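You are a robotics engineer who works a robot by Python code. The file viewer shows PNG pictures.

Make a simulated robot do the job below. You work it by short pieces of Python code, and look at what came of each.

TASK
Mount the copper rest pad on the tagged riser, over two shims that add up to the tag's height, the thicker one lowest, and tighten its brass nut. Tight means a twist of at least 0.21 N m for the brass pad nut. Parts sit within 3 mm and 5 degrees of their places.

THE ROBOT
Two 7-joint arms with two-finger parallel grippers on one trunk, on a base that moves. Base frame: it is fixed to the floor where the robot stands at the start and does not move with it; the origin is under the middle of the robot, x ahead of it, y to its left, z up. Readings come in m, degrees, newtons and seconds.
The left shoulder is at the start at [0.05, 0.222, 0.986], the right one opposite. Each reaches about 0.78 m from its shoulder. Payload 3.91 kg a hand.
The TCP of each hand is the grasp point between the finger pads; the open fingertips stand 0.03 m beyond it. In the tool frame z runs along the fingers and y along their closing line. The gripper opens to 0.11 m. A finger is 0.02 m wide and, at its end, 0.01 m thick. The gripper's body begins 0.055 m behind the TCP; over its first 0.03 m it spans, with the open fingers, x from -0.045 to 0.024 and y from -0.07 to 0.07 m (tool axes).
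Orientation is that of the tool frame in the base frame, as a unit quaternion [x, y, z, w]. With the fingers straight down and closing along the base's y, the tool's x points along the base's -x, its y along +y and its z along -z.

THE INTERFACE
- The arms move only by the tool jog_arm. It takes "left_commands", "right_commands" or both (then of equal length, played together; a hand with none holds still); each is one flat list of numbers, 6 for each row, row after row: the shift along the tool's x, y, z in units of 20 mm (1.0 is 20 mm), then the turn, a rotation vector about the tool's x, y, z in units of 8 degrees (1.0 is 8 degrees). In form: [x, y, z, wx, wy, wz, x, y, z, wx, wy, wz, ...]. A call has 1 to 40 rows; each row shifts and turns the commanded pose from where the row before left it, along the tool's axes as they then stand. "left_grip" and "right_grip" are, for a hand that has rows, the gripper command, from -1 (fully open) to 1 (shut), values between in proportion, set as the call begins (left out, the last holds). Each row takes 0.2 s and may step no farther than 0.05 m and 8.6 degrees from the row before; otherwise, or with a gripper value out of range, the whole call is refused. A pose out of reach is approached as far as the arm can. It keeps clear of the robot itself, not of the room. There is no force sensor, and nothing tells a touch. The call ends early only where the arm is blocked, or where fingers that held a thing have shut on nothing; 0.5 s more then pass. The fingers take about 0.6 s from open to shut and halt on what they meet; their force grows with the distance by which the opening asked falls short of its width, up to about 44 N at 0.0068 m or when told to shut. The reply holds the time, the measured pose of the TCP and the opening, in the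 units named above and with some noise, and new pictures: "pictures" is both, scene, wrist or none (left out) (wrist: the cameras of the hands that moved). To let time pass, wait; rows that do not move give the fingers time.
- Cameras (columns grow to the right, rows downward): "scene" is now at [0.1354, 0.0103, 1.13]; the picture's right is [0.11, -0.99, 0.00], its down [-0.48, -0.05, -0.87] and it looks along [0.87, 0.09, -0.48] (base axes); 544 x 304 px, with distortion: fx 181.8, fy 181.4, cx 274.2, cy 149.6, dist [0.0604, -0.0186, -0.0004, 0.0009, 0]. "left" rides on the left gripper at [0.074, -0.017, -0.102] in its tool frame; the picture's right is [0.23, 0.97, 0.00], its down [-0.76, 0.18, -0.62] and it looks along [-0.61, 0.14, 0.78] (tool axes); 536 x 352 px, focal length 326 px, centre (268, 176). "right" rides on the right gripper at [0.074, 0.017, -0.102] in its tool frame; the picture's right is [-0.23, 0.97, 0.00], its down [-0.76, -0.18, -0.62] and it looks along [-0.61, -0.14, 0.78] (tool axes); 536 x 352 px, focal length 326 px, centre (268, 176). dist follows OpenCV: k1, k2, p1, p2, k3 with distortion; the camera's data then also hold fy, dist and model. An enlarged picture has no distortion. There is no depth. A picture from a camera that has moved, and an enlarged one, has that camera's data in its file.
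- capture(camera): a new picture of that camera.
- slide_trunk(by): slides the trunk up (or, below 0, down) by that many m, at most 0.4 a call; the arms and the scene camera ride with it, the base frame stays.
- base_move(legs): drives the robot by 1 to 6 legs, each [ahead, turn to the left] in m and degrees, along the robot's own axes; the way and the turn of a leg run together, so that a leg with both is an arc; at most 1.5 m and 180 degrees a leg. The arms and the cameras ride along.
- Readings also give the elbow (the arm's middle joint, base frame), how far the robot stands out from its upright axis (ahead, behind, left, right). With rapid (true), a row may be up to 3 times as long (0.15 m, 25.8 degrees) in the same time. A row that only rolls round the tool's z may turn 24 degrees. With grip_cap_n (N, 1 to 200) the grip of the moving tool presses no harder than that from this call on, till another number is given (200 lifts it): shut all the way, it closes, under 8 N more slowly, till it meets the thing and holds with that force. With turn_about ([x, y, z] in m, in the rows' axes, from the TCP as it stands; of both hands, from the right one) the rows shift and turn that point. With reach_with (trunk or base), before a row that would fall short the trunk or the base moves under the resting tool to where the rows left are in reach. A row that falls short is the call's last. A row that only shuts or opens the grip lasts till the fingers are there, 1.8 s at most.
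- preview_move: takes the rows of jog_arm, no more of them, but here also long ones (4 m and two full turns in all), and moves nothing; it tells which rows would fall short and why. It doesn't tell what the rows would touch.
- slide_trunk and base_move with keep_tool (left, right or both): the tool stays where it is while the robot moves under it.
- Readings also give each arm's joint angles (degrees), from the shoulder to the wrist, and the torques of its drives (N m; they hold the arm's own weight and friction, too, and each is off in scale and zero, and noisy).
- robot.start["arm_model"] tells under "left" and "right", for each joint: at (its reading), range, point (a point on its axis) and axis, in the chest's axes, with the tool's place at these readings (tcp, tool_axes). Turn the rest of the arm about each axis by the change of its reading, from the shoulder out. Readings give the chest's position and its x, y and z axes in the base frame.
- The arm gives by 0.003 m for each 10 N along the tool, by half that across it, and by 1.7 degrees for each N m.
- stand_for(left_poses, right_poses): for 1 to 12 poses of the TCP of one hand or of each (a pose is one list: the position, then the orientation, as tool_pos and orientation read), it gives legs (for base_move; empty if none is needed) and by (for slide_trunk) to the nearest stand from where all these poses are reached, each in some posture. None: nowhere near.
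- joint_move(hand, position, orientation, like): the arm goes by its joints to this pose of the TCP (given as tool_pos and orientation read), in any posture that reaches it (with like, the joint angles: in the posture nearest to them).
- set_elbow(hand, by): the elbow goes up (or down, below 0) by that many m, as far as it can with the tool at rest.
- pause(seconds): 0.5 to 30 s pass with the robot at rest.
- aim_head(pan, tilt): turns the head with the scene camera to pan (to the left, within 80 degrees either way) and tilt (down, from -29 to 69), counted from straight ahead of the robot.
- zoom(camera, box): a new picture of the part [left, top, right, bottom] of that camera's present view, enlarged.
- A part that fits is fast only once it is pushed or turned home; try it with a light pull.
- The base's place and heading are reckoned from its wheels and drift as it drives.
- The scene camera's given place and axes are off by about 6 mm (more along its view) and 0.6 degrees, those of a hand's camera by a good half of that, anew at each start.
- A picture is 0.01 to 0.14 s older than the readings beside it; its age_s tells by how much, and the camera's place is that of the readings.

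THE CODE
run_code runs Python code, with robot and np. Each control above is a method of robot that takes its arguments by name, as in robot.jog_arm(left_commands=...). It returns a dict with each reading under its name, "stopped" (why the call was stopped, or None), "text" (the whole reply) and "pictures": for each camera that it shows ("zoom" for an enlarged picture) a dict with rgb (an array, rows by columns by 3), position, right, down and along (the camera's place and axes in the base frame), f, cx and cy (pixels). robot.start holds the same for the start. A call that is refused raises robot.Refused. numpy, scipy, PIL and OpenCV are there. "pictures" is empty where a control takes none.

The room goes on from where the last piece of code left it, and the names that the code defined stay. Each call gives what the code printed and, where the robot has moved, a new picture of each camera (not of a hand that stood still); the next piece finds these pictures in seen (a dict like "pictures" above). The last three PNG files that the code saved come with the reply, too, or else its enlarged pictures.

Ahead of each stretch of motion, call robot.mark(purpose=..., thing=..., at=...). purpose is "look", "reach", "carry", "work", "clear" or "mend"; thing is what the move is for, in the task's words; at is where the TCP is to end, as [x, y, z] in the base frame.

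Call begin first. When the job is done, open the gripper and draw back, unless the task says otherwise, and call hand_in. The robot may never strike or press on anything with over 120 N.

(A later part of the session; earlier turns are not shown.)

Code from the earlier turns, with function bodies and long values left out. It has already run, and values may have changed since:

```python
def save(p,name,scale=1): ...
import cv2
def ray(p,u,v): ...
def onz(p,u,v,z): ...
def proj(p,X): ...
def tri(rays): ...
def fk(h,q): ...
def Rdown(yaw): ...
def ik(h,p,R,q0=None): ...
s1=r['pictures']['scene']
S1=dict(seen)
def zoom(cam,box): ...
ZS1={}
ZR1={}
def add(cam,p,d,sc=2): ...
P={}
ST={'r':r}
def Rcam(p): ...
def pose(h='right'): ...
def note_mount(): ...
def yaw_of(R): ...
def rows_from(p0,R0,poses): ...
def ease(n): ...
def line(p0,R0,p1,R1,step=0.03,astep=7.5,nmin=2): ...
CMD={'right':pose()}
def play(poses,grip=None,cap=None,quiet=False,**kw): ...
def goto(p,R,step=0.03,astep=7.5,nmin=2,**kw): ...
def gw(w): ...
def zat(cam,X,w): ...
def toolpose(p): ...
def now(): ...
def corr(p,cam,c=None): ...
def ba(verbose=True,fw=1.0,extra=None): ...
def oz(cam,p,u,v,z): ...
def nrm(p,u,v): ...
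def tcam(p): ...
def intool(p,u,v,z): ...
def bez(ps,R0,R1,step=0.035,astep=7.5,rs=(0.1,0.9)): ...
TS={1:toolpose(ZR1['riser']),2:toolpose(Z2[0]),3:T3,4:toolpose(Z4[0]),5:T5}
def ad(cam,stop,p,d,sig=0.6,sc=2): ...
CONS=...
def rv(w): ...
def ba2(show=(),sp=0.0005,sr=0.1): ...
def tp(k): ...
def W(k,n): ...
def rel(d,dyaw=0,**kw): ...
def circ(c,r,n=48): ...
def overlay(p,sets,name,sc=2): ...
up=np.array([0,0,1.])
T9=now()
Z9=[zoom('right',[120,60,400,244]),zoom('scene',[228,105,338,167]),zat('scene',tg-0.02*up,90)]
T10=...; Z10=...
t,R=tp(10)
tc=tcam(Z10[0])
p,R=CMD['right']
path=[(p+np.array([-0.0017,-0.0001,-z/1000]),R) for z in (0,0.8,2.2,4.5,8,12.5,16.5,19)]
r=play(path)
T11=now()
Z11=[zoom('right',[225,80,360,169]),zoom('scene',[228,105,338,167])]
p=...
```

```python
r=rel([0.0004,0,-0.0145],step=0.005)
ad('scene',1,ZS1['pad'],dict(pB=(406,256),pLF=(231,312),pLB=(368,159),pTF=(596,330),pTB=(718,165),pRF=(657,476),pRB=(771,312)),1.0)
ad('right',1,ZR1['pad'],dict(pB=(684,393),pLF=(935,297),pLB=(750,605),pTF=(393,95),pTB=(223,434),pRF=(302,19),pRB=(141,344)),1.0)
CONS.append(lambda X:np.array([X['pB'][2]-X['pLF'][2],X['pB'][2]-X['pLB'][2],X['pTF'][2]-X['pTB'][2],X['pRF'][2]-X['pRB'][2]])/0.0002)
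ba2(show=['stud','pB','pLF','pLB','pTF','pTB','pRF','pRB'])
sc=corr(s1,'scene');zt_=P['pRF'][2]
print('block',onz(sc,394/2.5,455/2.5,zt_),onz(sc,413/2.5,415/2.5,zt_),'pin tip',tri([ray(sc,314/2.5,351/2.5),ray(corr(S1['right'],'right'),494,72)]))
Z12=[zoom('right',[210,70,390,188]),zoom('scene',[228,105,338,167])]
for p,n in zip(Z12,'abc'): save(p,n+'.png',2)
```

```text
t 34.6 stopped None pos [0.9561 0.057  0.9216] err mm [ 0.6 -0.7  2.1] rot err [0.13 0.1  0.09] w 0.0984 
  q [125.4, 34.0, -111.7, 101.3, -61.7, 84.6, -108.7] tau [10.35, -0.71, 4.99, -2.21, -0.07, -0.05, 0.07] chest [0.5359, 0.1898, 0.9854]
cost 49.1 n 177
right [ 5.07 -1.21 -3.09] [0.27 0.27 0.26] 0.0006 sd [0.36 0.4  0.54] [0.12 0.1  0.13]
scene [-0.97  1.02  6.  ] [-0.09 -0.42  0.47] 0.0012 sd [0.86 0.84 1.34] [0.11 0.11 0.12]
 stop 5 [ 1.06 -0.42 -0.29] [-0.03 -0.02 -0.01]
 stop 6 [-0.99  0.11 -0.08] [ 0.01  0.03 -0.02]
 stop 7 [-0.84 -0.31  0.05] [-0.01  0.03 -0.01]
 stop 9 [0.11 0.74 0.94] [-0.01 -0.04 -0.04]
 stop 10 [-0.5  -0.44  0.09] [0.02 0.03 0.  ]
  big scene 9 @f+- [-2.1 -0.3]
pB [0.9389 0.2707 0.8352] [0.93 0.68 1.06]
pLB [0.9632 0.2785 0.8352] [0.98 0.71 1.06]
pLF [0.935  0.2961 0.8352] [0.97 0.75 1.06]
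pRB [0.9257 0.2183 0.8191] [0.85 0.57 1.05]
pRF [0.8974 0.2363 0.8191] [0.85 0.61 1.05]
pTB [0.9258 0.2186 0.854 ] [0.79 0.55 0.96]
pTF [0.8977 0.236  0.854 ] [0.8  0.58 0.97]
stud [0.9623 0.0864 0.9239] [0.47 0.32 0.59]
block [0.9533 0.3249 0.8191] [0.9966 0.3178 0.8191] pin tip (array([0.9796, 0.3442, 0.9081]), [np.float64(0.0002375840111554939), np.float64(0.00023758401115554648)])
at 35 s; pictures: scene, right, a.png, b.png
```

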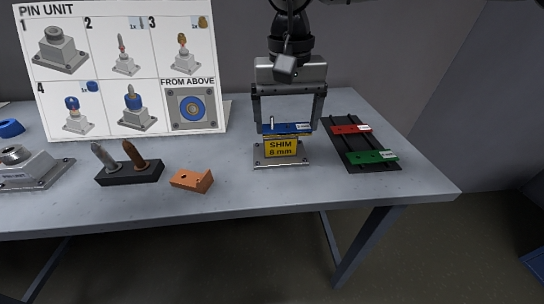

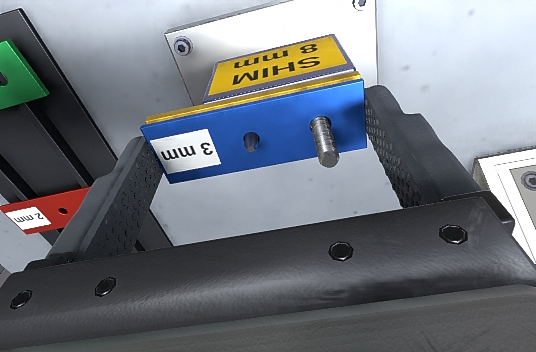

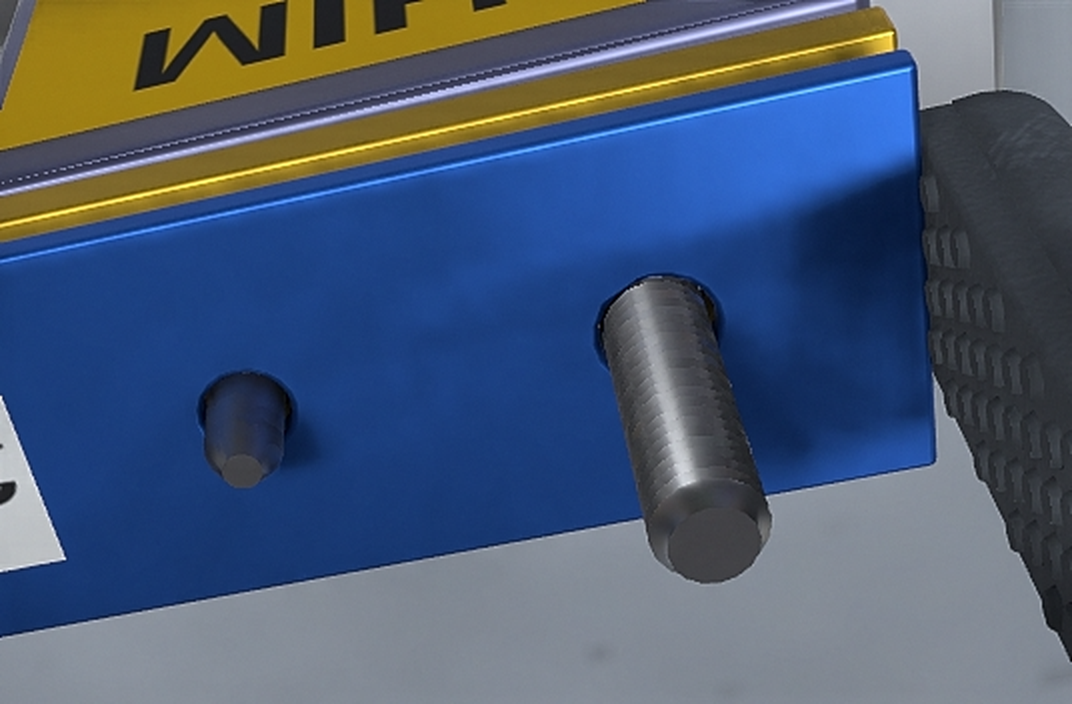

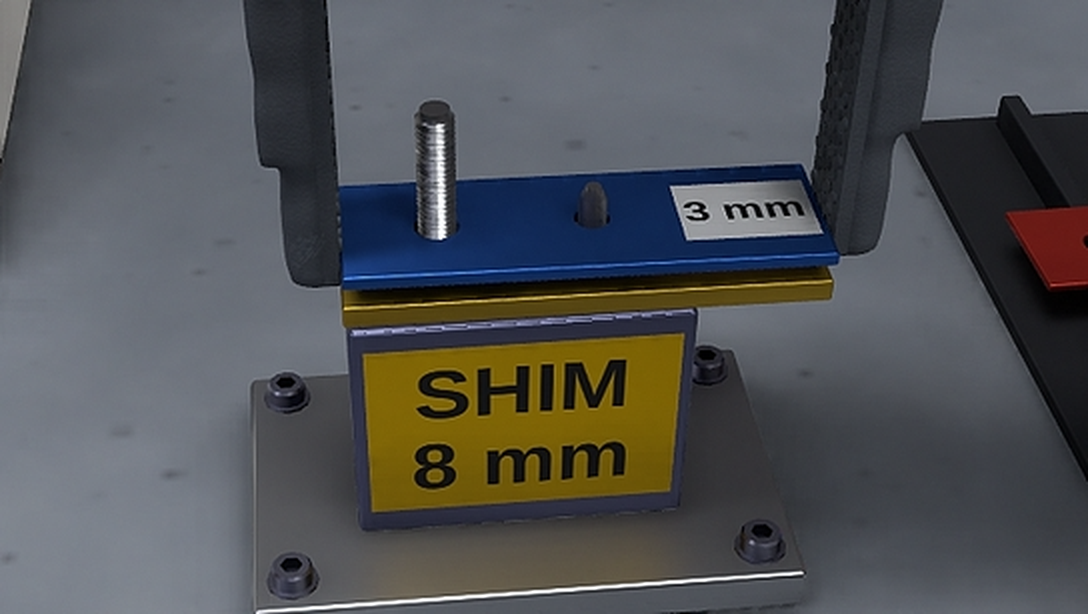

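```python
p0,R0=CMD['right']
r=play([(p0-0.0018*up,R0)],quiet=True)
p0,R0=CMD['right']
robot.mark(purpose='clear',thing='3 mm shim',at=[float(p0[0]),float(p0[1]),0.965])
r=play([CMD['right']],grip=-1)
pc=(P['pLF']+P['pLB']+P['pRF']+P['pRB'])/4;d=P['pLF']+P['pLB']-P['pRF']-P['pRB'];yp=np.degrees(np.arctan2(d[1],d[0]))-90
tg=np.array([pc[0],pc[1],0.905]);print(tg,yp)
path=bez([p0,p0+0.05*up,p0+0.10*up,tg+0.12*up,tg],R0,Rdown(yp),step=0.035,rs=(0.2,0.9))
print(np.array([p for p,_ in path]))
lp,lR=pose('left');lt=np.array([0.87,0.50,1.09]);n=len(path)
ls=np.r_[ease(n-3),1,1,1]
lpath=[(lp+(lt-lp)*s,lR) for s in ls]
lrows=rows_from(lp,lR,lpath)
pv=robot.preview_move(left_commands=lrows,right_commands=rows_from(p0,R0,path));print(pv['text'])
```

```text
t 35.5 stopped None pos [0.9552 0.0562 0.918 ] err mm [-0.3 -1.5  0.3] rot err [ 0.11 -0.01  0.22] w 0.1101 
  q [125.3, 34.4, -111.8, 101.9, -62.0, 84.2, -108.6] tau [10.64, -0.48, 5.44, -2.37, -0.07, -0.05, 0.05] chest [0.5359, 0.1898, 0.9853]
[0.9303 0.2573 0.905 ] -32.04876730679833
[[0.9555 0.0578 0.9302]
 [0.9551 0.0606 0.9492]
 [0.9537 0.0722 0.9705]
 [0.9507 0.0954 0.9866]
 [0.947  0.1254 0.9945]
 [0.9429 0.1577 0.995 ]
 [0.9389 0.1894 0.9885]
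 [0.9353 0.2175 0.9755]
 [0.9326 0.239  0.9569]
 [0.931  0.2515 0.936 ]
 [0.9304 0.2564 0.9175]
 [0.9303 0.2573 0.905 ]]
every row is in reach
at 36 s; pictures: scene, right
```

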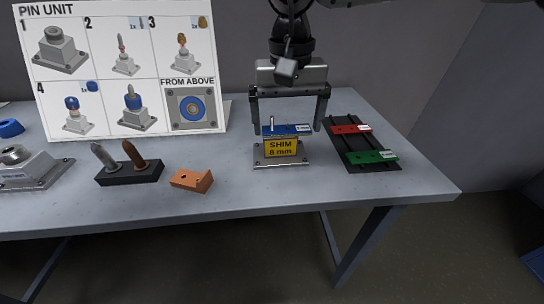

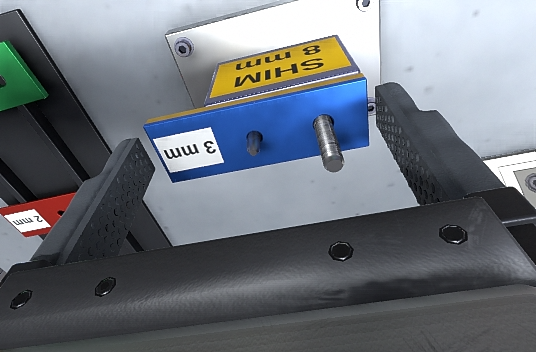

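```python
robot.mark(purpose='reach',thing='copper rest pad',at=[float(pc[0]),float(pc[1]),0.853])
r=play(path,left_commands=lrows)
CMD['left']=lpath[-1]
T13=now();print(T13[0],r['left_tool_pos'])
Z13=[zoom('right',[165,20,365,151]),zoom('scene',[228,105,338,167]),zoom('scene',[145,140,255,202])]
for p,n in zip(Z13,'abc'): save(p,n+'.png',2)
```

```text
t 38.3 stopped None pos [0.9303 0.257  0.9036] err mm [-0.  -0.3 -1.4] rot err [-0.19  0.17  0.14] w 0.1101 
  q [125.0, -1.2, -111.3, 83.4, -51.3, 76.3, -75.1] tau [11.72, 3.56, 4.54, -3.26, -0.13, -0.05, 0.02] chest [0.5339, 0.189, 0.9859]
[0.929  0.2568 0.903 ] [0.871, 0.5022, 1.0894]
at 38 s; pictures: scene, right, left, a.png, b.png, c.png
```

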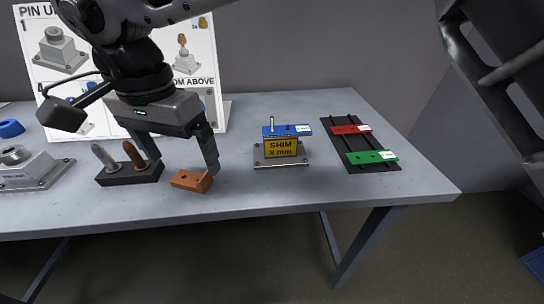

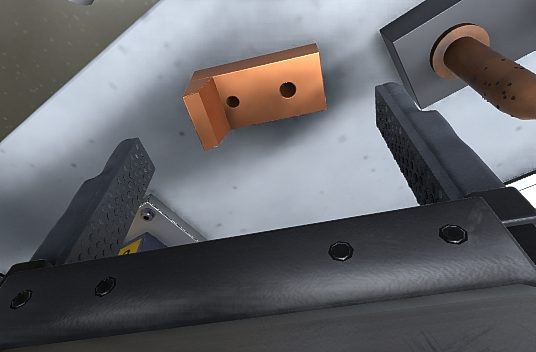

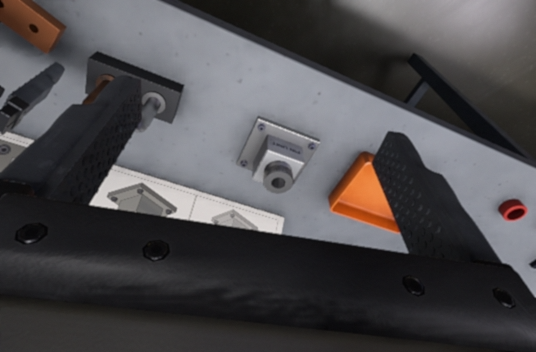

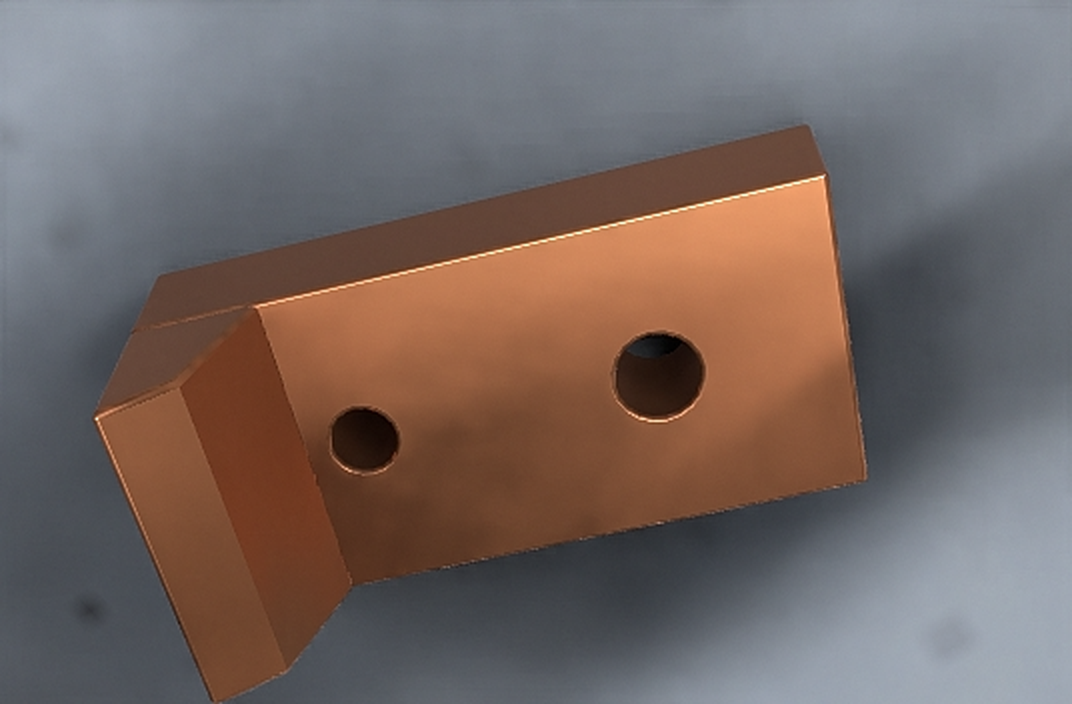

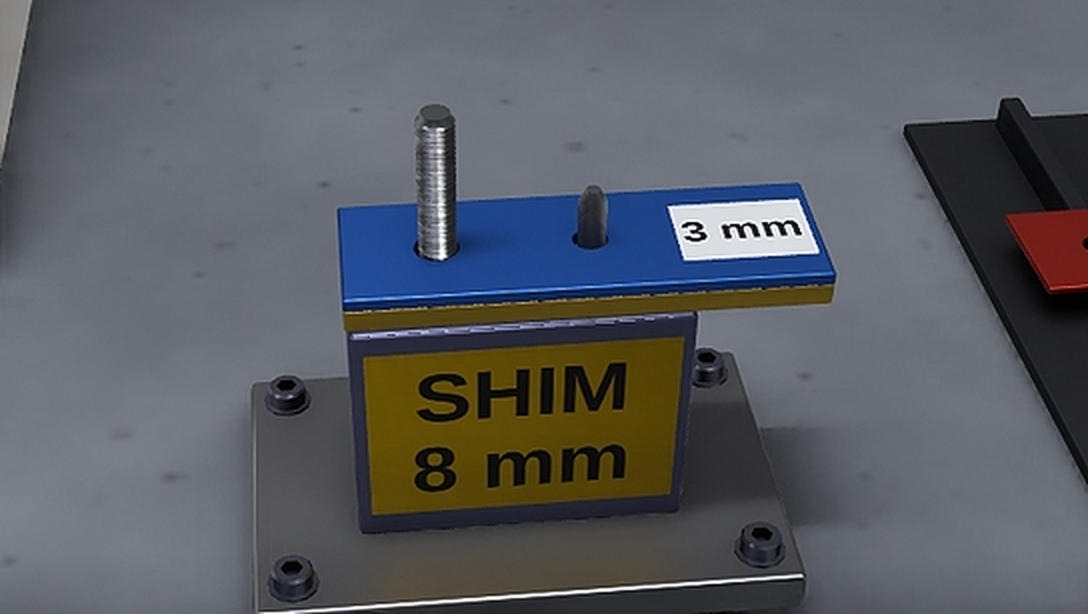

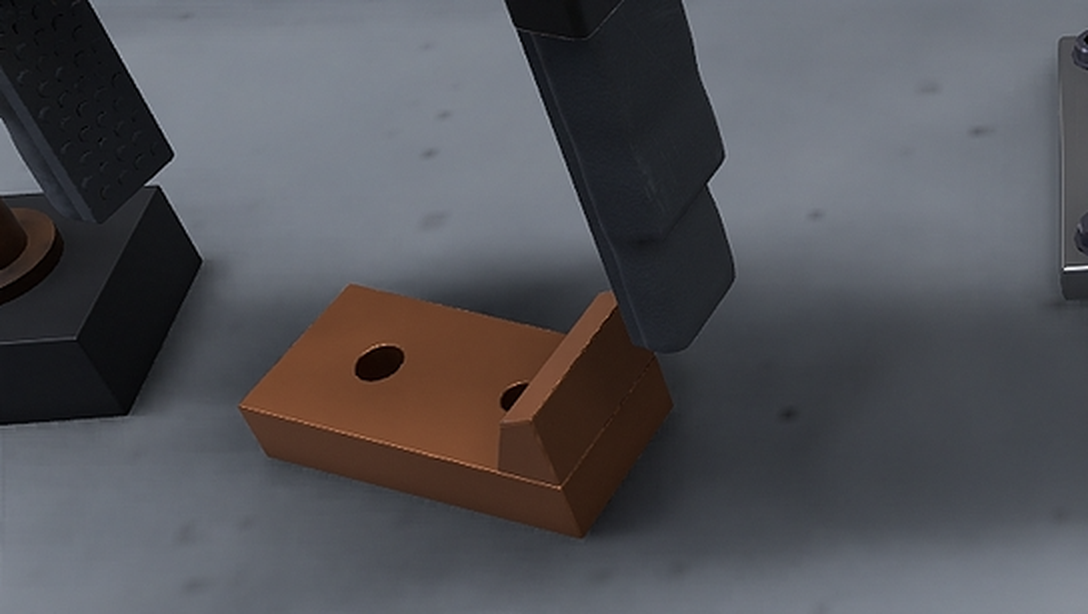

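```python
TS[13]=T13
ad('right',13,Z13[0],dict(pB=(658.5,376),pS=(365,440),pLF=(826,176),pLB=(865,480),pTF=(95,418),pRF=(159,275)),1.0)
ad('right',1,ZR1['pad'],dict(pS=(422,287)),1.0)
ad('scene',13,Z13[2],{'pB':(380,362),'pLF':(239,406),'pLB':(351,283),'pTF':(532,421),'pRF':(583,539),'pRB':(673,408),'@f++':(98,224),'@f-+':(176,155)},1.0)
ad('scene',13,Z13[1],{'stud':(434.5,112),'bFL':(293,565.5),'bFR':(761,532.5),'bBL':(286,385),'dowel':(593,188)},0.7)
CONS.append(lambda X:np.array([X['pB'][2]-X['pS'][2]])/0.0001)
ba2(show=['stud','pB','pS','pLF','pLB','pTF','pTB','pRF','pRB'])
pc=(P['pLF']+P['pLB']+P['pRF']+P['pRB'])/4;d=P['pLF']+P['pLB']-P['pRF']-P['pRB'];yp=np.degrees(np.arctan2(d[1],d[0]))-90
tg=np.array([pc[0],pc[1],P['pRF'][2]+0.0335]);print(tg,yp)
assert np.linalg.norm(tg-[0.9303,0.2573,0.853])<0.004
r=goto(tg,Rdown(yp),step=0.018,grip=gw(0.086),cap=200)
if not r['stopped']:
    r=play([CMD['right']],grip=1,cap=40)
T14=now();print(T14[0])
Z14=[zoom('right',[155,85,375,229]),zoom('scene',[145,140,255,202])]
for p,n in zip(Z14,'abc'): save(p,n+'.png',2)
```

```text
cost 54.4 n 197
right [ 5.04 -1.13 -3.  ] [0.28 0.29 0.2 ] 0.0003 sd [0.35 0.38 0.5 ] [0.11 0.09 0.1 ]
scene [-0.68  1.07  5.98] [-0.11 -0.45  0.42] 0.0008 sd [0.76 0.77 1.18] [0.11 0.1  0.09]
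 stop 6 [-1.12  0.14 -0.12] [ 0.01  0.04 -0.03]
 stop 7 [-0.98 -0.28  0.  ] [-0.    0.03 -0.01]
 stop 9 [0.1  0.66 0.92] [-0.02 -0.04 -0.04]
 stop 10 [-0.62 -0.41  0.05] [ 0.02  0.03 -0.  ]
 stop 13 [ 0.32 -0.07  0.08] [-0.03 -0.02  0.04]
  big scene 9 @f+- [-2.1 -0.3]
pB [0.9388 0.271  0.8344] [0.55 0.45 0.61]
pLB [0.9632 0.2788 0.8344] [0.58 0.47 0.62]
pLF [0.935  0.2964 0.8344] [0.58 0.48 0.62]
pRB [0.9255 0.2184 0.8185] [0.55 0.42 0.66]
pRF [0.8971 0.2364 0.8186] [0.53 0.43 0.64]
pS [0.9218 0.2441 0.8344] [0.52 0.43 0.61]
pTB [0.9256 0.2187 0.8536] [0.52 0.41 0.61]
pTF [0.8974 0.2361 0.8536] [0.5  0.41 0.59]
stud [0.9623 0.0864 0.9238] [0.39 0.29 0.47]
[0.9302 0.2575 0.8521] -32.11821081681912
t 39.5 stopped None pos [0.9324 0.2565 0.8538] err mm [ 2.2 -1.   1.7] rot err [-0.22  0.06  0.18] w 0.0859 
  q [120.4, -2.1, -114.6, 86.1, -55.6, 70.3, -72.8] tau [11.39, 2.5, 4.72, -2.99, -0.1, -0.03, 0.04] chest [0.534, 0.189, 0.9859]
t 40.5 stopped None pos [0.9322 0.2564 0.8543] err mm [ 2.  -1.1  2.2] rot err [-0.22  0.06  0.18] w 0.0717 
  q [120.4, -2.1, -114.6, 86.2, -55.6, 70.4, -72.8] tau [11.58, 3.03, 4.73, -2.97, -0.03, -0.07, -0.03] chest [0.5339, 0.189, 0.9859]
[0.931  0.2564 0.8517]
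at 41 s; pictures: scene, right, a.png, b.png
```

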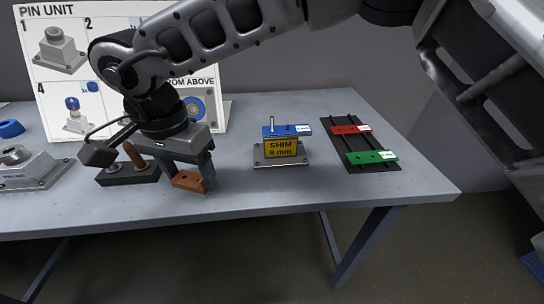

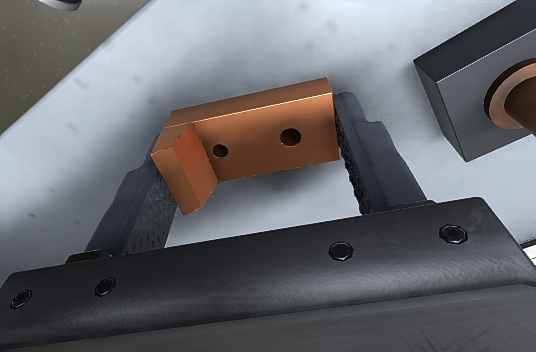

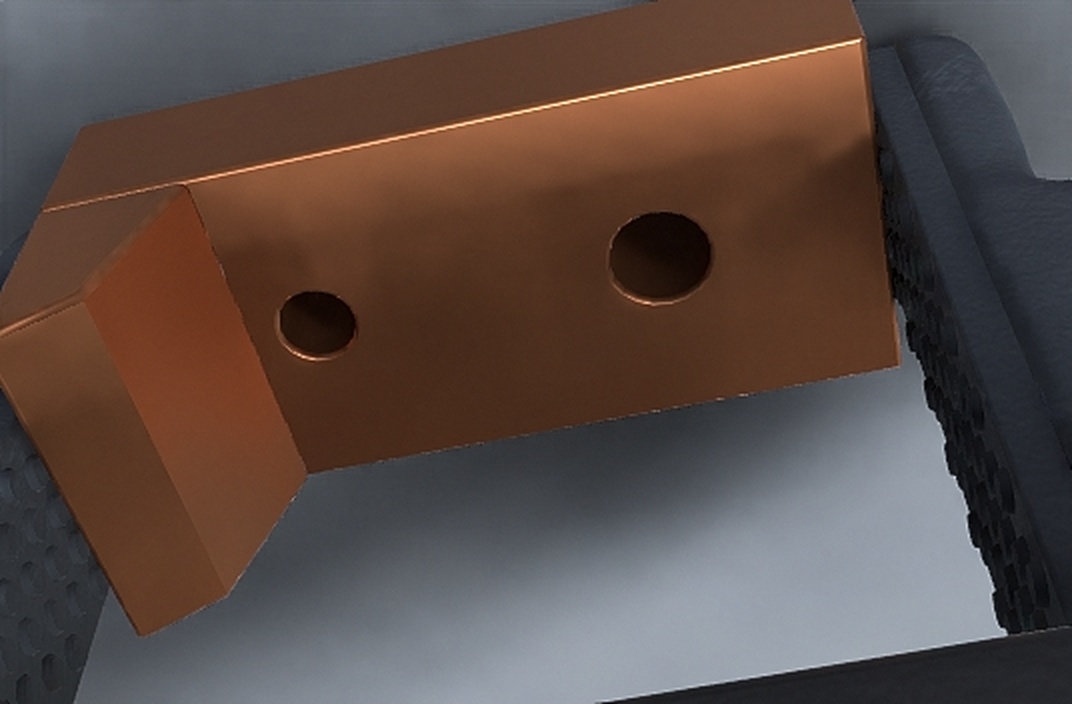

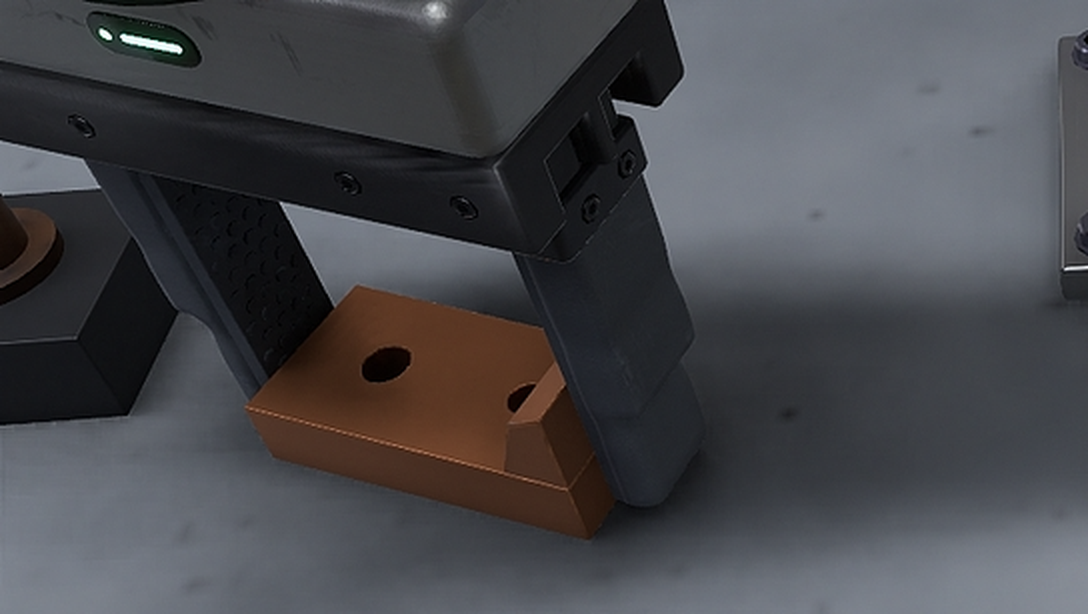

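```python
TS[14]=T14
ad('right',14,Z14[0],{'@pB':(660.5,259),'@pS':(316.5,325.5),'@pLF':(863,39),'@pLB':(899,366)},1.0)
ad('scene',14,Z14[1],{'@pB':(386,364),'@pLF':(245,407),'@pLB':(358,285)},1.0)
P['@pS']=intool(Z14[0],316.5,325.5,0.018)
CONS.append(lambda X:np.array([X['@pB'][2]-X['@pS'][2],X['@pB'][2]-X['@pLF'][2],X['@pB'][2]-X['@pLB'][2],np.linalg.norm(X['@pS']-X['@pLF'])-np.linalg.norm(X['pS']-X['pLF'])])/0.00015)
ba2(show=['@pB','@pS','@pLF','@pLB']);print(W(14,'@pB'))
hB,hS=P['@pB'],P['@pS'];dv=Rdown(0)@(hB-hS);sy=np.degrees(np.arctan2(dv[1],dv[0]))-90
d=P['stud']-P['dowel'];RY=np.degrees(np.arctan2(d[1],d[0]))-90;print(RY,sy)
R1=Rdown(RY-sy);tg=P['stud']-R1@(hB+[0,0,0.016])+[-0.0004,0,0.0045];print(tg)
assert abs(tg[2]-0.962)<0.003
robot.mark(purpose='carry',thing='copper rest pad',at=[float(tg[0]),float(tg[1]),0.926])
p0,R0=CMD['right']
path=bez([p0,p0+[0,0,0.14],[tg[0],tg[1]+0.025,1.015],tg+0.003*up],R0,R1)+[(tg,R1)]
print(np.array([p for p,_ in path]))
r=play(path)
T15=now();print(T15[0])
Z15=[zoom('right',[155,85,375,229]),zoom('right',[130,0,350,144]),zoom('scene',[225,85,345,153])]
for p,n in zip(Z15,'abc'): save(p,n+'.png',2)
```

```text
cost 55.1 n 204
right [ 5.01 -1.16 -3.  ] [0.27 0.3  0.23] 0.0003 sd [0.34 0.37 0.49] [0.11 0.09 0.09]
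scene [-0.71  1.03  6.06] [-0.1  -0.46  0.45] 0.0006 sd [0.75 0.76 1.16] [0.1  0.1  0.08]
 stop 7 [-0.95 -0.27  0.02] [-0.    0.03 -0.01]
 stop 9 [0.11 0.7  0.89] [-0.02 -0.04 -0.04]
 stop 10 [-0.6  -0.4   0.07] [ 0.02  0.03 -0.  ]
 stop 13 [ 0.41 -0.03  0.15] [-0.02 -0.03  0.04]
 stop 14 [-0.11 -0.07 -0.13] [-0.    0.   -0.01]
  big scene 9 @f+- [-2.1 -0.3]
@pB [0.0005 0.0159 0.0173] [0.53 0.27 0.76]
@pLB [-0.0162  0.0354  0.0173] [0.61 0.29 0.78]
@pLF [0.0171 0.0357 0.0173] [0.47 0.26 0.78]
@pS [ 0.0008 -0.0159  0.0173] [0.5  0.3  0.76]
[0.9389 0.2701 0.8342]
-10.65674774893678 -0.5222864816584405
[0.9596 0.0706 0.9616]
[[0.9303 0.257  0.8651]
 [0.9308 0.2542 0.8852]
 [0.9322 0.2465 0.91  ]
 [0.9348 0.2317 0.9359]
 [0.9388 0.2094 0.9591]
 [0.9436 0.1814 0.9764]
 [0.9487 0.1509 0.9864]
 [0.9534 0.1214 0.989 ]
 [0.957  0.0961 0.9846]
 [0.9591 0.0786 0.9748]
 [0.9596 0.0706 0.9646]
 [0.9596 0.0706 0.9616]]
t 43.7 stopped None pos [0.9601 0.0688 0.9624] err mm [ 0.5 -1.8  0.8] rot err [-0.34  0.03 -0.08] w 0.0717 
  q [129.1, 30.5, -110.3, 95.9, -57.1, 88.8, -111.0] tau [12.74, -0.08, 6.12, -3.35, -0.13, -0.02, 0.05] chest [0.5341, 0.189, 0.9854]
[0.9586 0.0695 0.9601]
at 44 s; pictures: scene, right, a.png, b.png, c.png
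```

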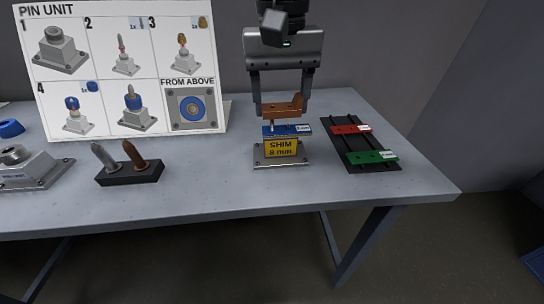

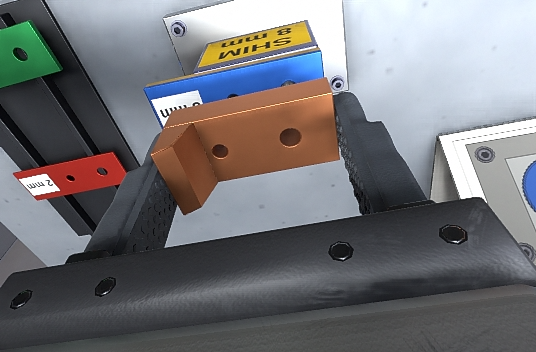

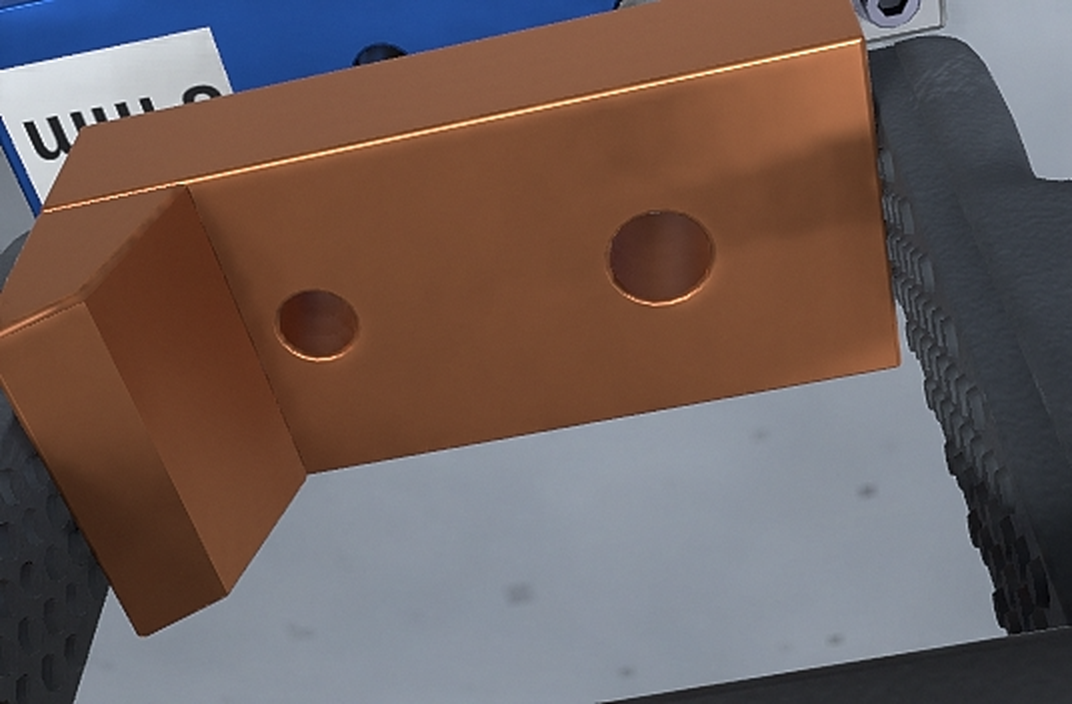

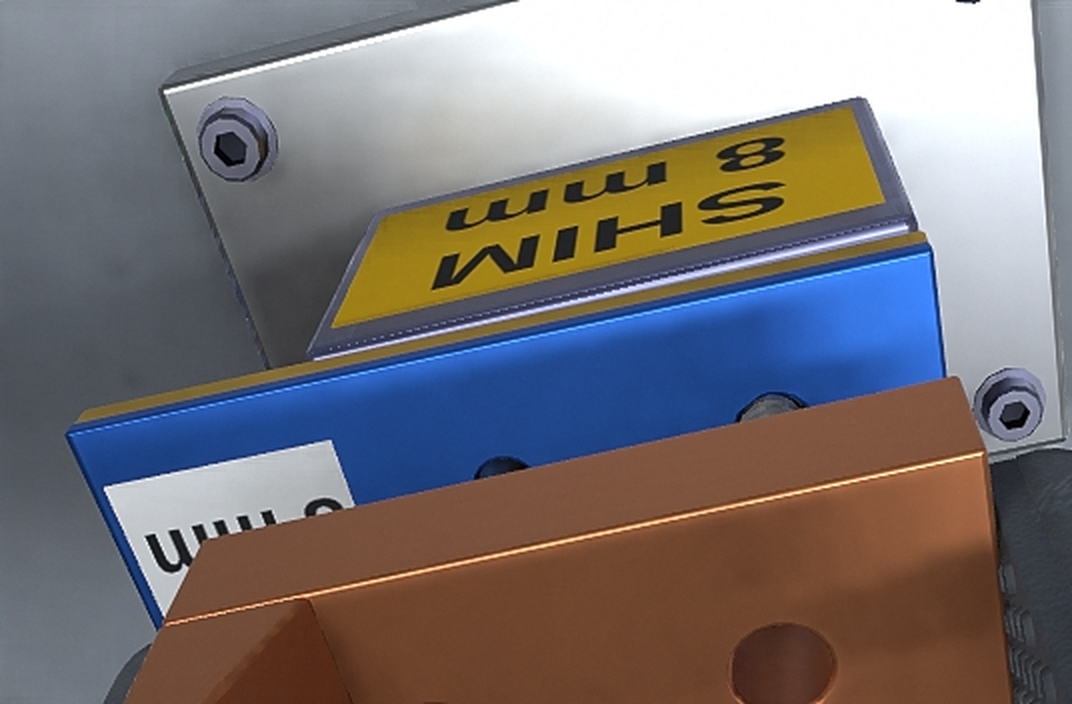

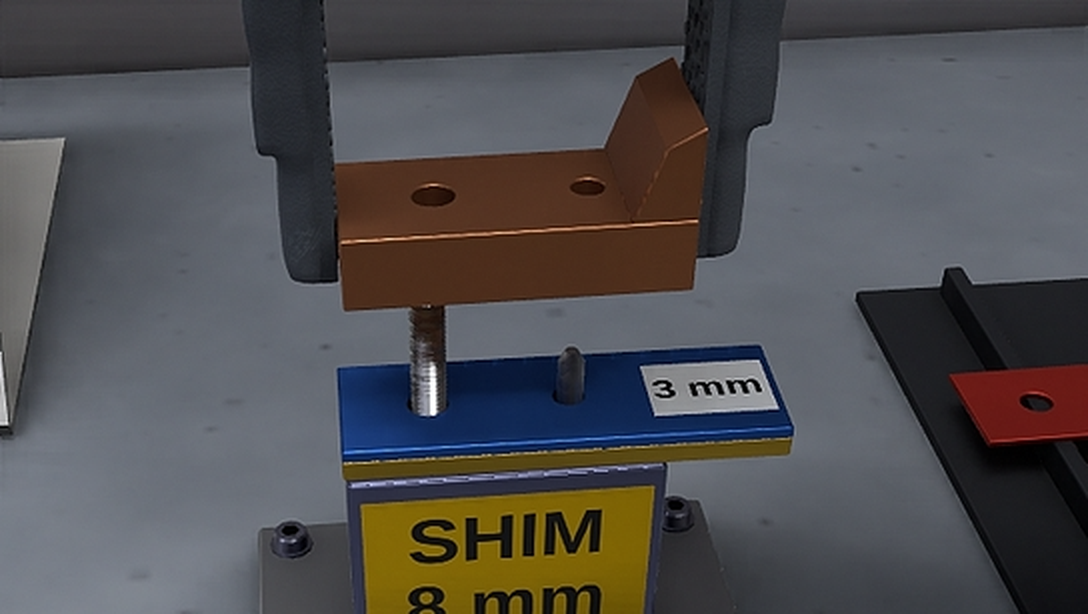

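```python
TS[15]=T15
ad('right',15,Z15[1],dict(tTL=(885,203),tTR=(331,328),tBL=(852,107),tBR=(382,219),bFR=(229,149),bBL=(1015,415)),0.8)
ad('scene',15,Z15[2],{'tTL':(360,504),'tTR':(655,486),'bBL':(290,530),'bBR':(676,505),'dowel':(571,349),'rB':(1035.5,402),'@pB':(433,194.5),'@pS':(587.5,186),'@pLF':(340,240)},0.7)
ba2(show=['stud','@pB','@pS'])
t,R=tp(15)
print('hole-stud',(t+R@(P['@pB']+[0,0,.016])-P['stud'])*1e3,'hole-dowel',(t+R@(P['@pS']+[0,0,.016])-P['dowel'])*1e3,t,R[:,2],tp(14)[1][:,2])
```

```text
cost 62.3 n 219
right [ 4.99 -1.14 -3.  ] [0.28 0.31 0.23] 0.0004 sd [0.34 0.37 0.49] [0.11 0.09 0.09]
scene [-0.77  1.26  6.11] [-0.09 -0.45  0.44] 0.0004 sd [0.73 0.74 1.15] [0.1  0.09 0.08]
 stop 9 [0.04 0.73 0.82] [-0.02 -0.04 -0.03]
 stop 10 [-0.7  -0.34  0.02] [0.02 0.03 0.  ]
 stop 13 [ 0.28 -0.    0.05] [-0.02 -0.02  0.04]
 stop 14 [-0.17 -0.14 -0.22] [-0.01  0.   -0.  ]
 stop 15 [ 0.75 -0.35  0.74] [ 0.03 -0.01 -0.02]
  big scene 9 @f+- [-2.1 -0.3]
@pB [0.0007 0.0159 0.0169] [0.44 0.26 0.58]
@pS [ 0.001  -0.0159  0.0169] [0.44 0.27 0.58]
stud [0.9623 0.0864 0.9237] [0.38 0.28 0.46]
hole-stud [-0.9077 -1.6609  4.1632] hole-dowel [-0.8388 -1.5344 23.9615] [0.9594 0.0691 0.9608] [-0.0025 -0.0046 -1.    ] [-0.0029 -0.003  -1.    ]
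at 44 s; pictures: none, as the robot has not moved
```

```python
p,R=CMD['right']
r=play([(p+np.array([0.0007,0.0015,-z/1000]),R) for z in (1.2,2.6)])
T16=now();print(T16[0])
Z16=[zoom('right',[130,0,350,144]),zoom('scene',[225,85,345,153])]
def track(p0,p1,d,w=9,s=25):
    g0=cv2.cvtColor(p0['rgb'],cv2.COLOR_RGB2GRAY).astype(np.float32);g1=cv2.cvtColor(p1['rgb'],cv2.COLOR_RGB2GRAY).astype(np.float32);out={}
    a0=p0['rgb'].astype(np.float32);a1=p1['rgb'].astype(np.float32)
    for k,(u,v) in d.items():
        c=(u/2-.5,v/2-.5)
        T=cv2.getRectSubPix(a0,(2*w+1,2*w+1),c);ci=(round(c[0]),round(c[1]));S=cv2.getRectSubPix(a1,(2*(w+s)+1,2*(w+s)+1),ci)
        m=cv2.matchTemplate(S,T,cv2.TM_CCOEFF_NORMED);j,i=np.unravel_index(m.argmax(),m.shape)
        if 0<i<2*s and 0<j<2*s and m.max()>0.8:
            dx=0.5*(m[j,i-1]-m[j,i+1])/(m[j,i-1]-2*m[j,i]+m[j,i+1]);dy=0.5*(m[j-1,i]-m[j+1,i])/(m[j-1,i]-2*m[j,i]+m[j+1,i])
            out[k]=(round(float(2*(ci[0]+i-s+dx+.5)),1),round(float(2*(ci[1]+j-s+dy+.5)),1))
    return out
dr=track(Z15[1],Z16[0],dict(tTL=(885,203),tTR=(331,328),tBL=(852,107),tBR=(382,219),bFR=(229,149),bBL=(1015,415)))
ds=track(Z15[2],Z16[1],{'tTL':(360,504),'tTR':(655,486),'bBL':(290,530),'bBR':(676,505),'dowel':(571,349),'rB':(1035.5,402),'@pB':(433,194.5),'@pS':(587.5,186),'@pLF':(340,240)},w=12)
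print(dr,ds);TS[16]=T16;ad('right',16,Z16[0],dr,0.8);ad('scene',16,Z16[1],ds,0.7)
ba2(show=['stud']);t,R=tp(16)
print('hole-stud',(t+R@(P['@pB']+[0,0,.016])-P['stud'])*1e3,'hole-dowel',(t+R@(P['@pS']+[0,0,.016])-P['dowel'])*1e3,t)
```

```text
t 44.4 stopped None pos [0.9609 0.0714 0.9611] err mm [ 0.6 -0.7  2.1] rot err [-0.34  0.03 -0.08] w 0.0717 
  q [128.8, 30.1, -110.3, 95.5, -57.3, 88.6, -111.0] tau [12.08, -0.72, 6.02, -3.41, -0.09, -0.01, 0.05] chest [0.5342, 0.1889, 0.9854]
[0.9586 0.0719 0.9595]
{'tTL': (864.1, 200.4), 'tTR': (307.3, 325.6), 'tBL': (834.8, 103.6), 'tBR': (360.5, 216.6), 'bFR': (206.7, 146.6), 'bBL': (999.8, 414.5)} {'tTL': (360.5, 503.9), 'tTR': (655.2, 486.1), 'bBL': (290.6, 529.8), 'bBR': (676.4, 504.9), 'dowel': (571.2, 349.0), 'rB': (1035.0, 401.8), '@pB': (421.6, 199.0), '@pS': (575.7, 190.4), '@pLF': (328.8, 244.1)}
cost 74.7 n 234
right [ 4.97 -1.16 -2.98] [0.27 0.31 0.21] 0.0004 sd [0.33 0.37 0.49] [0.11 0.09 0.09]
scene [-0.75  1.42  6.09] [-0.08 -0.46  0.44] 0.0002 sd [0.71 0.73 1.15] [0.1  0.09 0.08]
 stop 10 [-0.87 -0.27  0.03] [ 0.03  0.03 -0.  ]
 stop 13 [0.12 0.03 0.03] [-0.02 -0.01  0.04]
 stop 14 [-0.2  -0.1  -0.23] [-0.01  0.01 -0.  ]
 stop 15 [ 0.59 -0.28  0.79] [ 0.04 -0.01 -0.03]
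 stop 16 [ 2.06 -0.82  0.07] [-0.04 -0.04  0.02]
  big scene 9 @f+- [-2.1 -0.3]
stud [0.9621 0.0865 0.9237] [0.38 0.28 0.46]
hole-stud [0.6628 0.3203 2.8416] hole-dowel [ 0.7183  0.4154 22.5408] [0.9607 0.0711 0.9596]
at 44 s; pictures: scene, 143_zoom.png, 144_zoom.png
```

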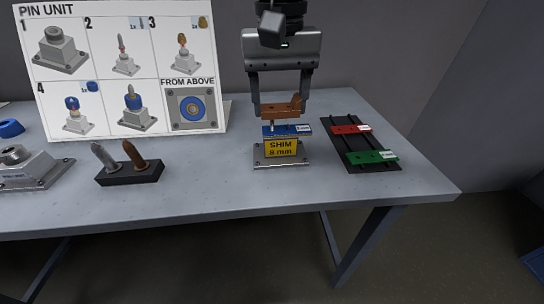

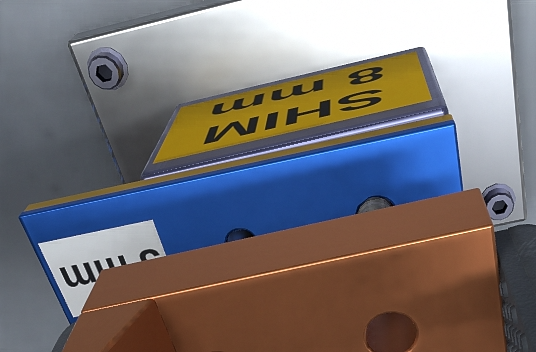

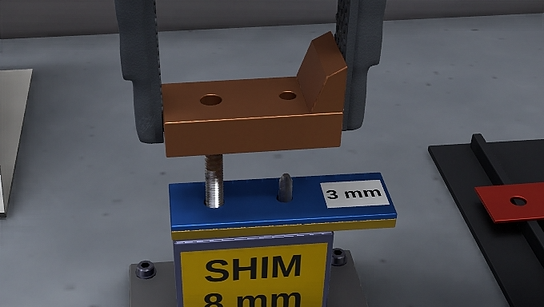

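```python
p,R=CMD['right']
r=play([(p+np.array([-0.0004,-0.0003,-z/1000]),R) for z in (1.5,3.2,5.5,8.5,12)])
if not r['stopped'] and r['right_joint torques'][0]>8 and r['right_tool_pos'][2]<CMD['right'][0][2]+0.004:
    r=play([(p+np.array([-0.0004,-0.0003,-z/1000]),R) for z in (15.5,20,23.5,27,30.5,33.5,35.3)])
print(now()[0])
Z17=[zoom('right',[140,50,380,208]),zoom('scene',[228,100,338,162])]
for p,n in zip(Z17,'abc'): save(p,n+'.png',2)
```

```text
t 45.6 stopped None pos [0.9602 0.0707 0.9478] err mm [ 0.3 -1.1  0.8] rot err [-0.35 -0.08 -0.19] w 0.0717 
  q [127.8, 30.6, -110.8, 97.3, -58.5, 87.0, -109.9] tau [11.72, -0.3, 6.12, -2.92, 0.38, 0.24, -0.05] chest [0.5344, 0.1889, 0.9854]
t 47.4 stopped None pos [0.9601 0.0708 0.9253] err mm [ 0.2 -1.   1.6] rot err [-0.35 -0.08 -0.08] w 0.0717 
  q [125.8, 31.0, -111.6, 99.3, -60.6, 84.6, -108.9] tau [10.59, -0.94, 5.83, -2.19, 0.52, 0.07, 0.01] chest [0.5342, 0.1889, 0.9854]
[0.9603 0.0707 0.9246]
at 47 s; pictures: scene, right, a.png, b.png
```

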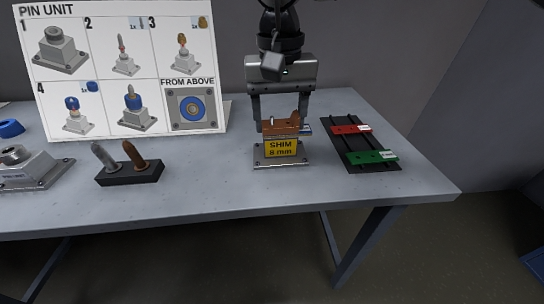

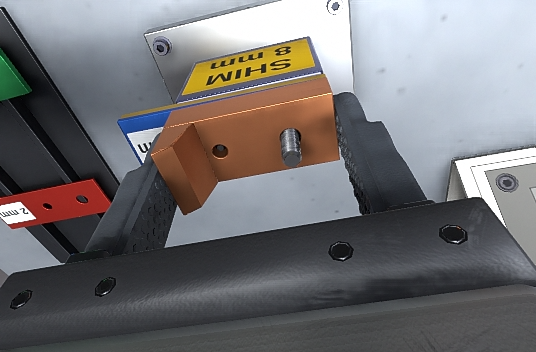

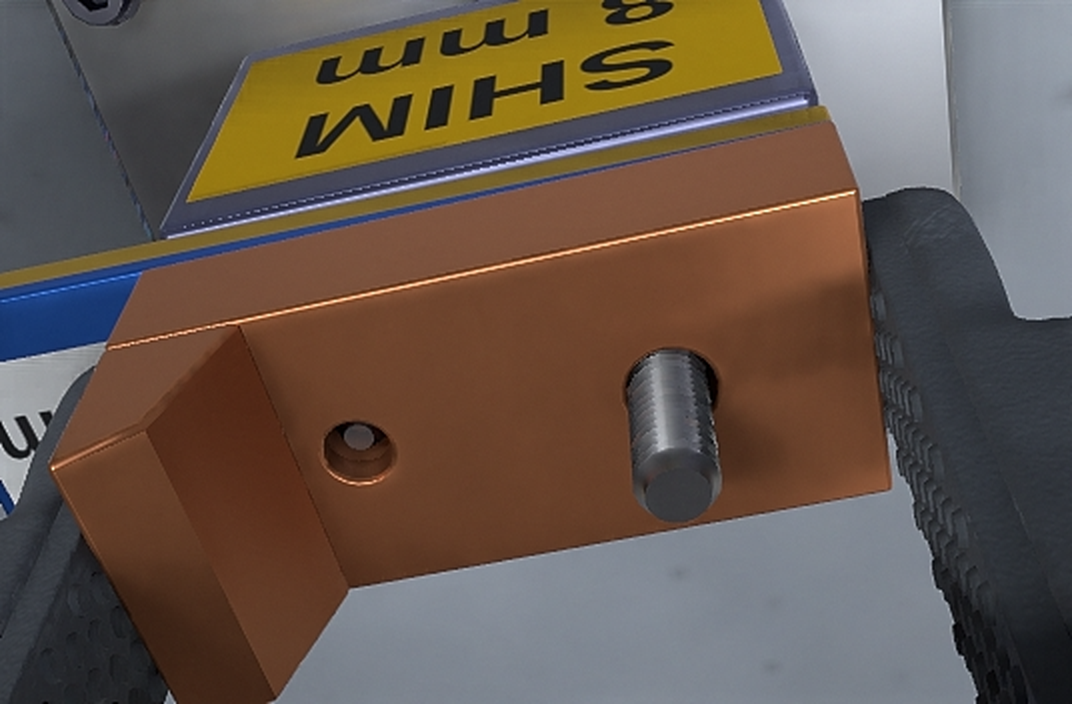

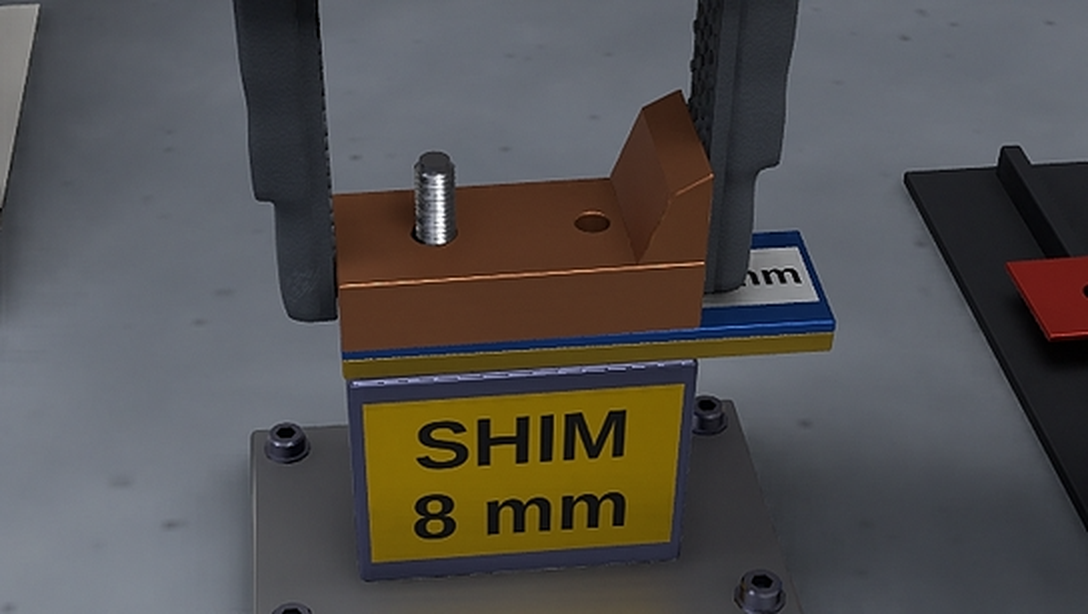

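```python
tg=np.array([0.88,-0.09,1.08])
robot.mark(purpose='clear',thing='copper rest pad',at=[float(x) for x in tg])
r=play([CMD['right']],grip=gw(0.088))
p0,R0=CMD['right']
r=play(bez([p0,p0+0.08*up,p0+0.14*up,tg],R0,Rdown(-10),step=0.045))
Z18=zoom('scene',[228,100,338,162]);save(Z18,'a.png',2)
robot.mark(purpose='look',thing='brass nut',at=[float(x) for x in tg])
r=robot.aim_head(pan=55,tilt=18);ST['r']=r
s4=r['pictures']['scene'];save(s4,'b.png',2)
save(zat('scene',[1.4,1.9,0.85],100),'c.png',2)
```

```text
t 48.2 stopped None pos [0.9597 0.0711 0.9247] err mm [-0.2 -0.7  1. ] rot err [-0.35 -0.08 -0.08] w 0.0877 
  q [125.7, 31.1, -111.6, 99.6, -60.7, 84.4, -108.7] tau [10.95, -0.21, 5.35, -2.74, -0.06, 0.03, 0.02] chest [0.5339, 0.189, 0.9854]
t 50.4 stopped None pos [ 0.8791 -0.0888  1.0815] err mm [-0.9  1.2  1.5] rot err [-0.24 -0.09 -0.1 ] w 0.0877 
  q [146.9, 54.7, -106.9, 98.1, -52.9, 115.0, -123.0] tau [7.09, -5.27, 4.48, -3.03, 0.01, 0.13, 0.07] chest [0.5355, 0.1894, 0.9853]
at 52 s; pictures: scene, right, a.png, b.png, c.png
```

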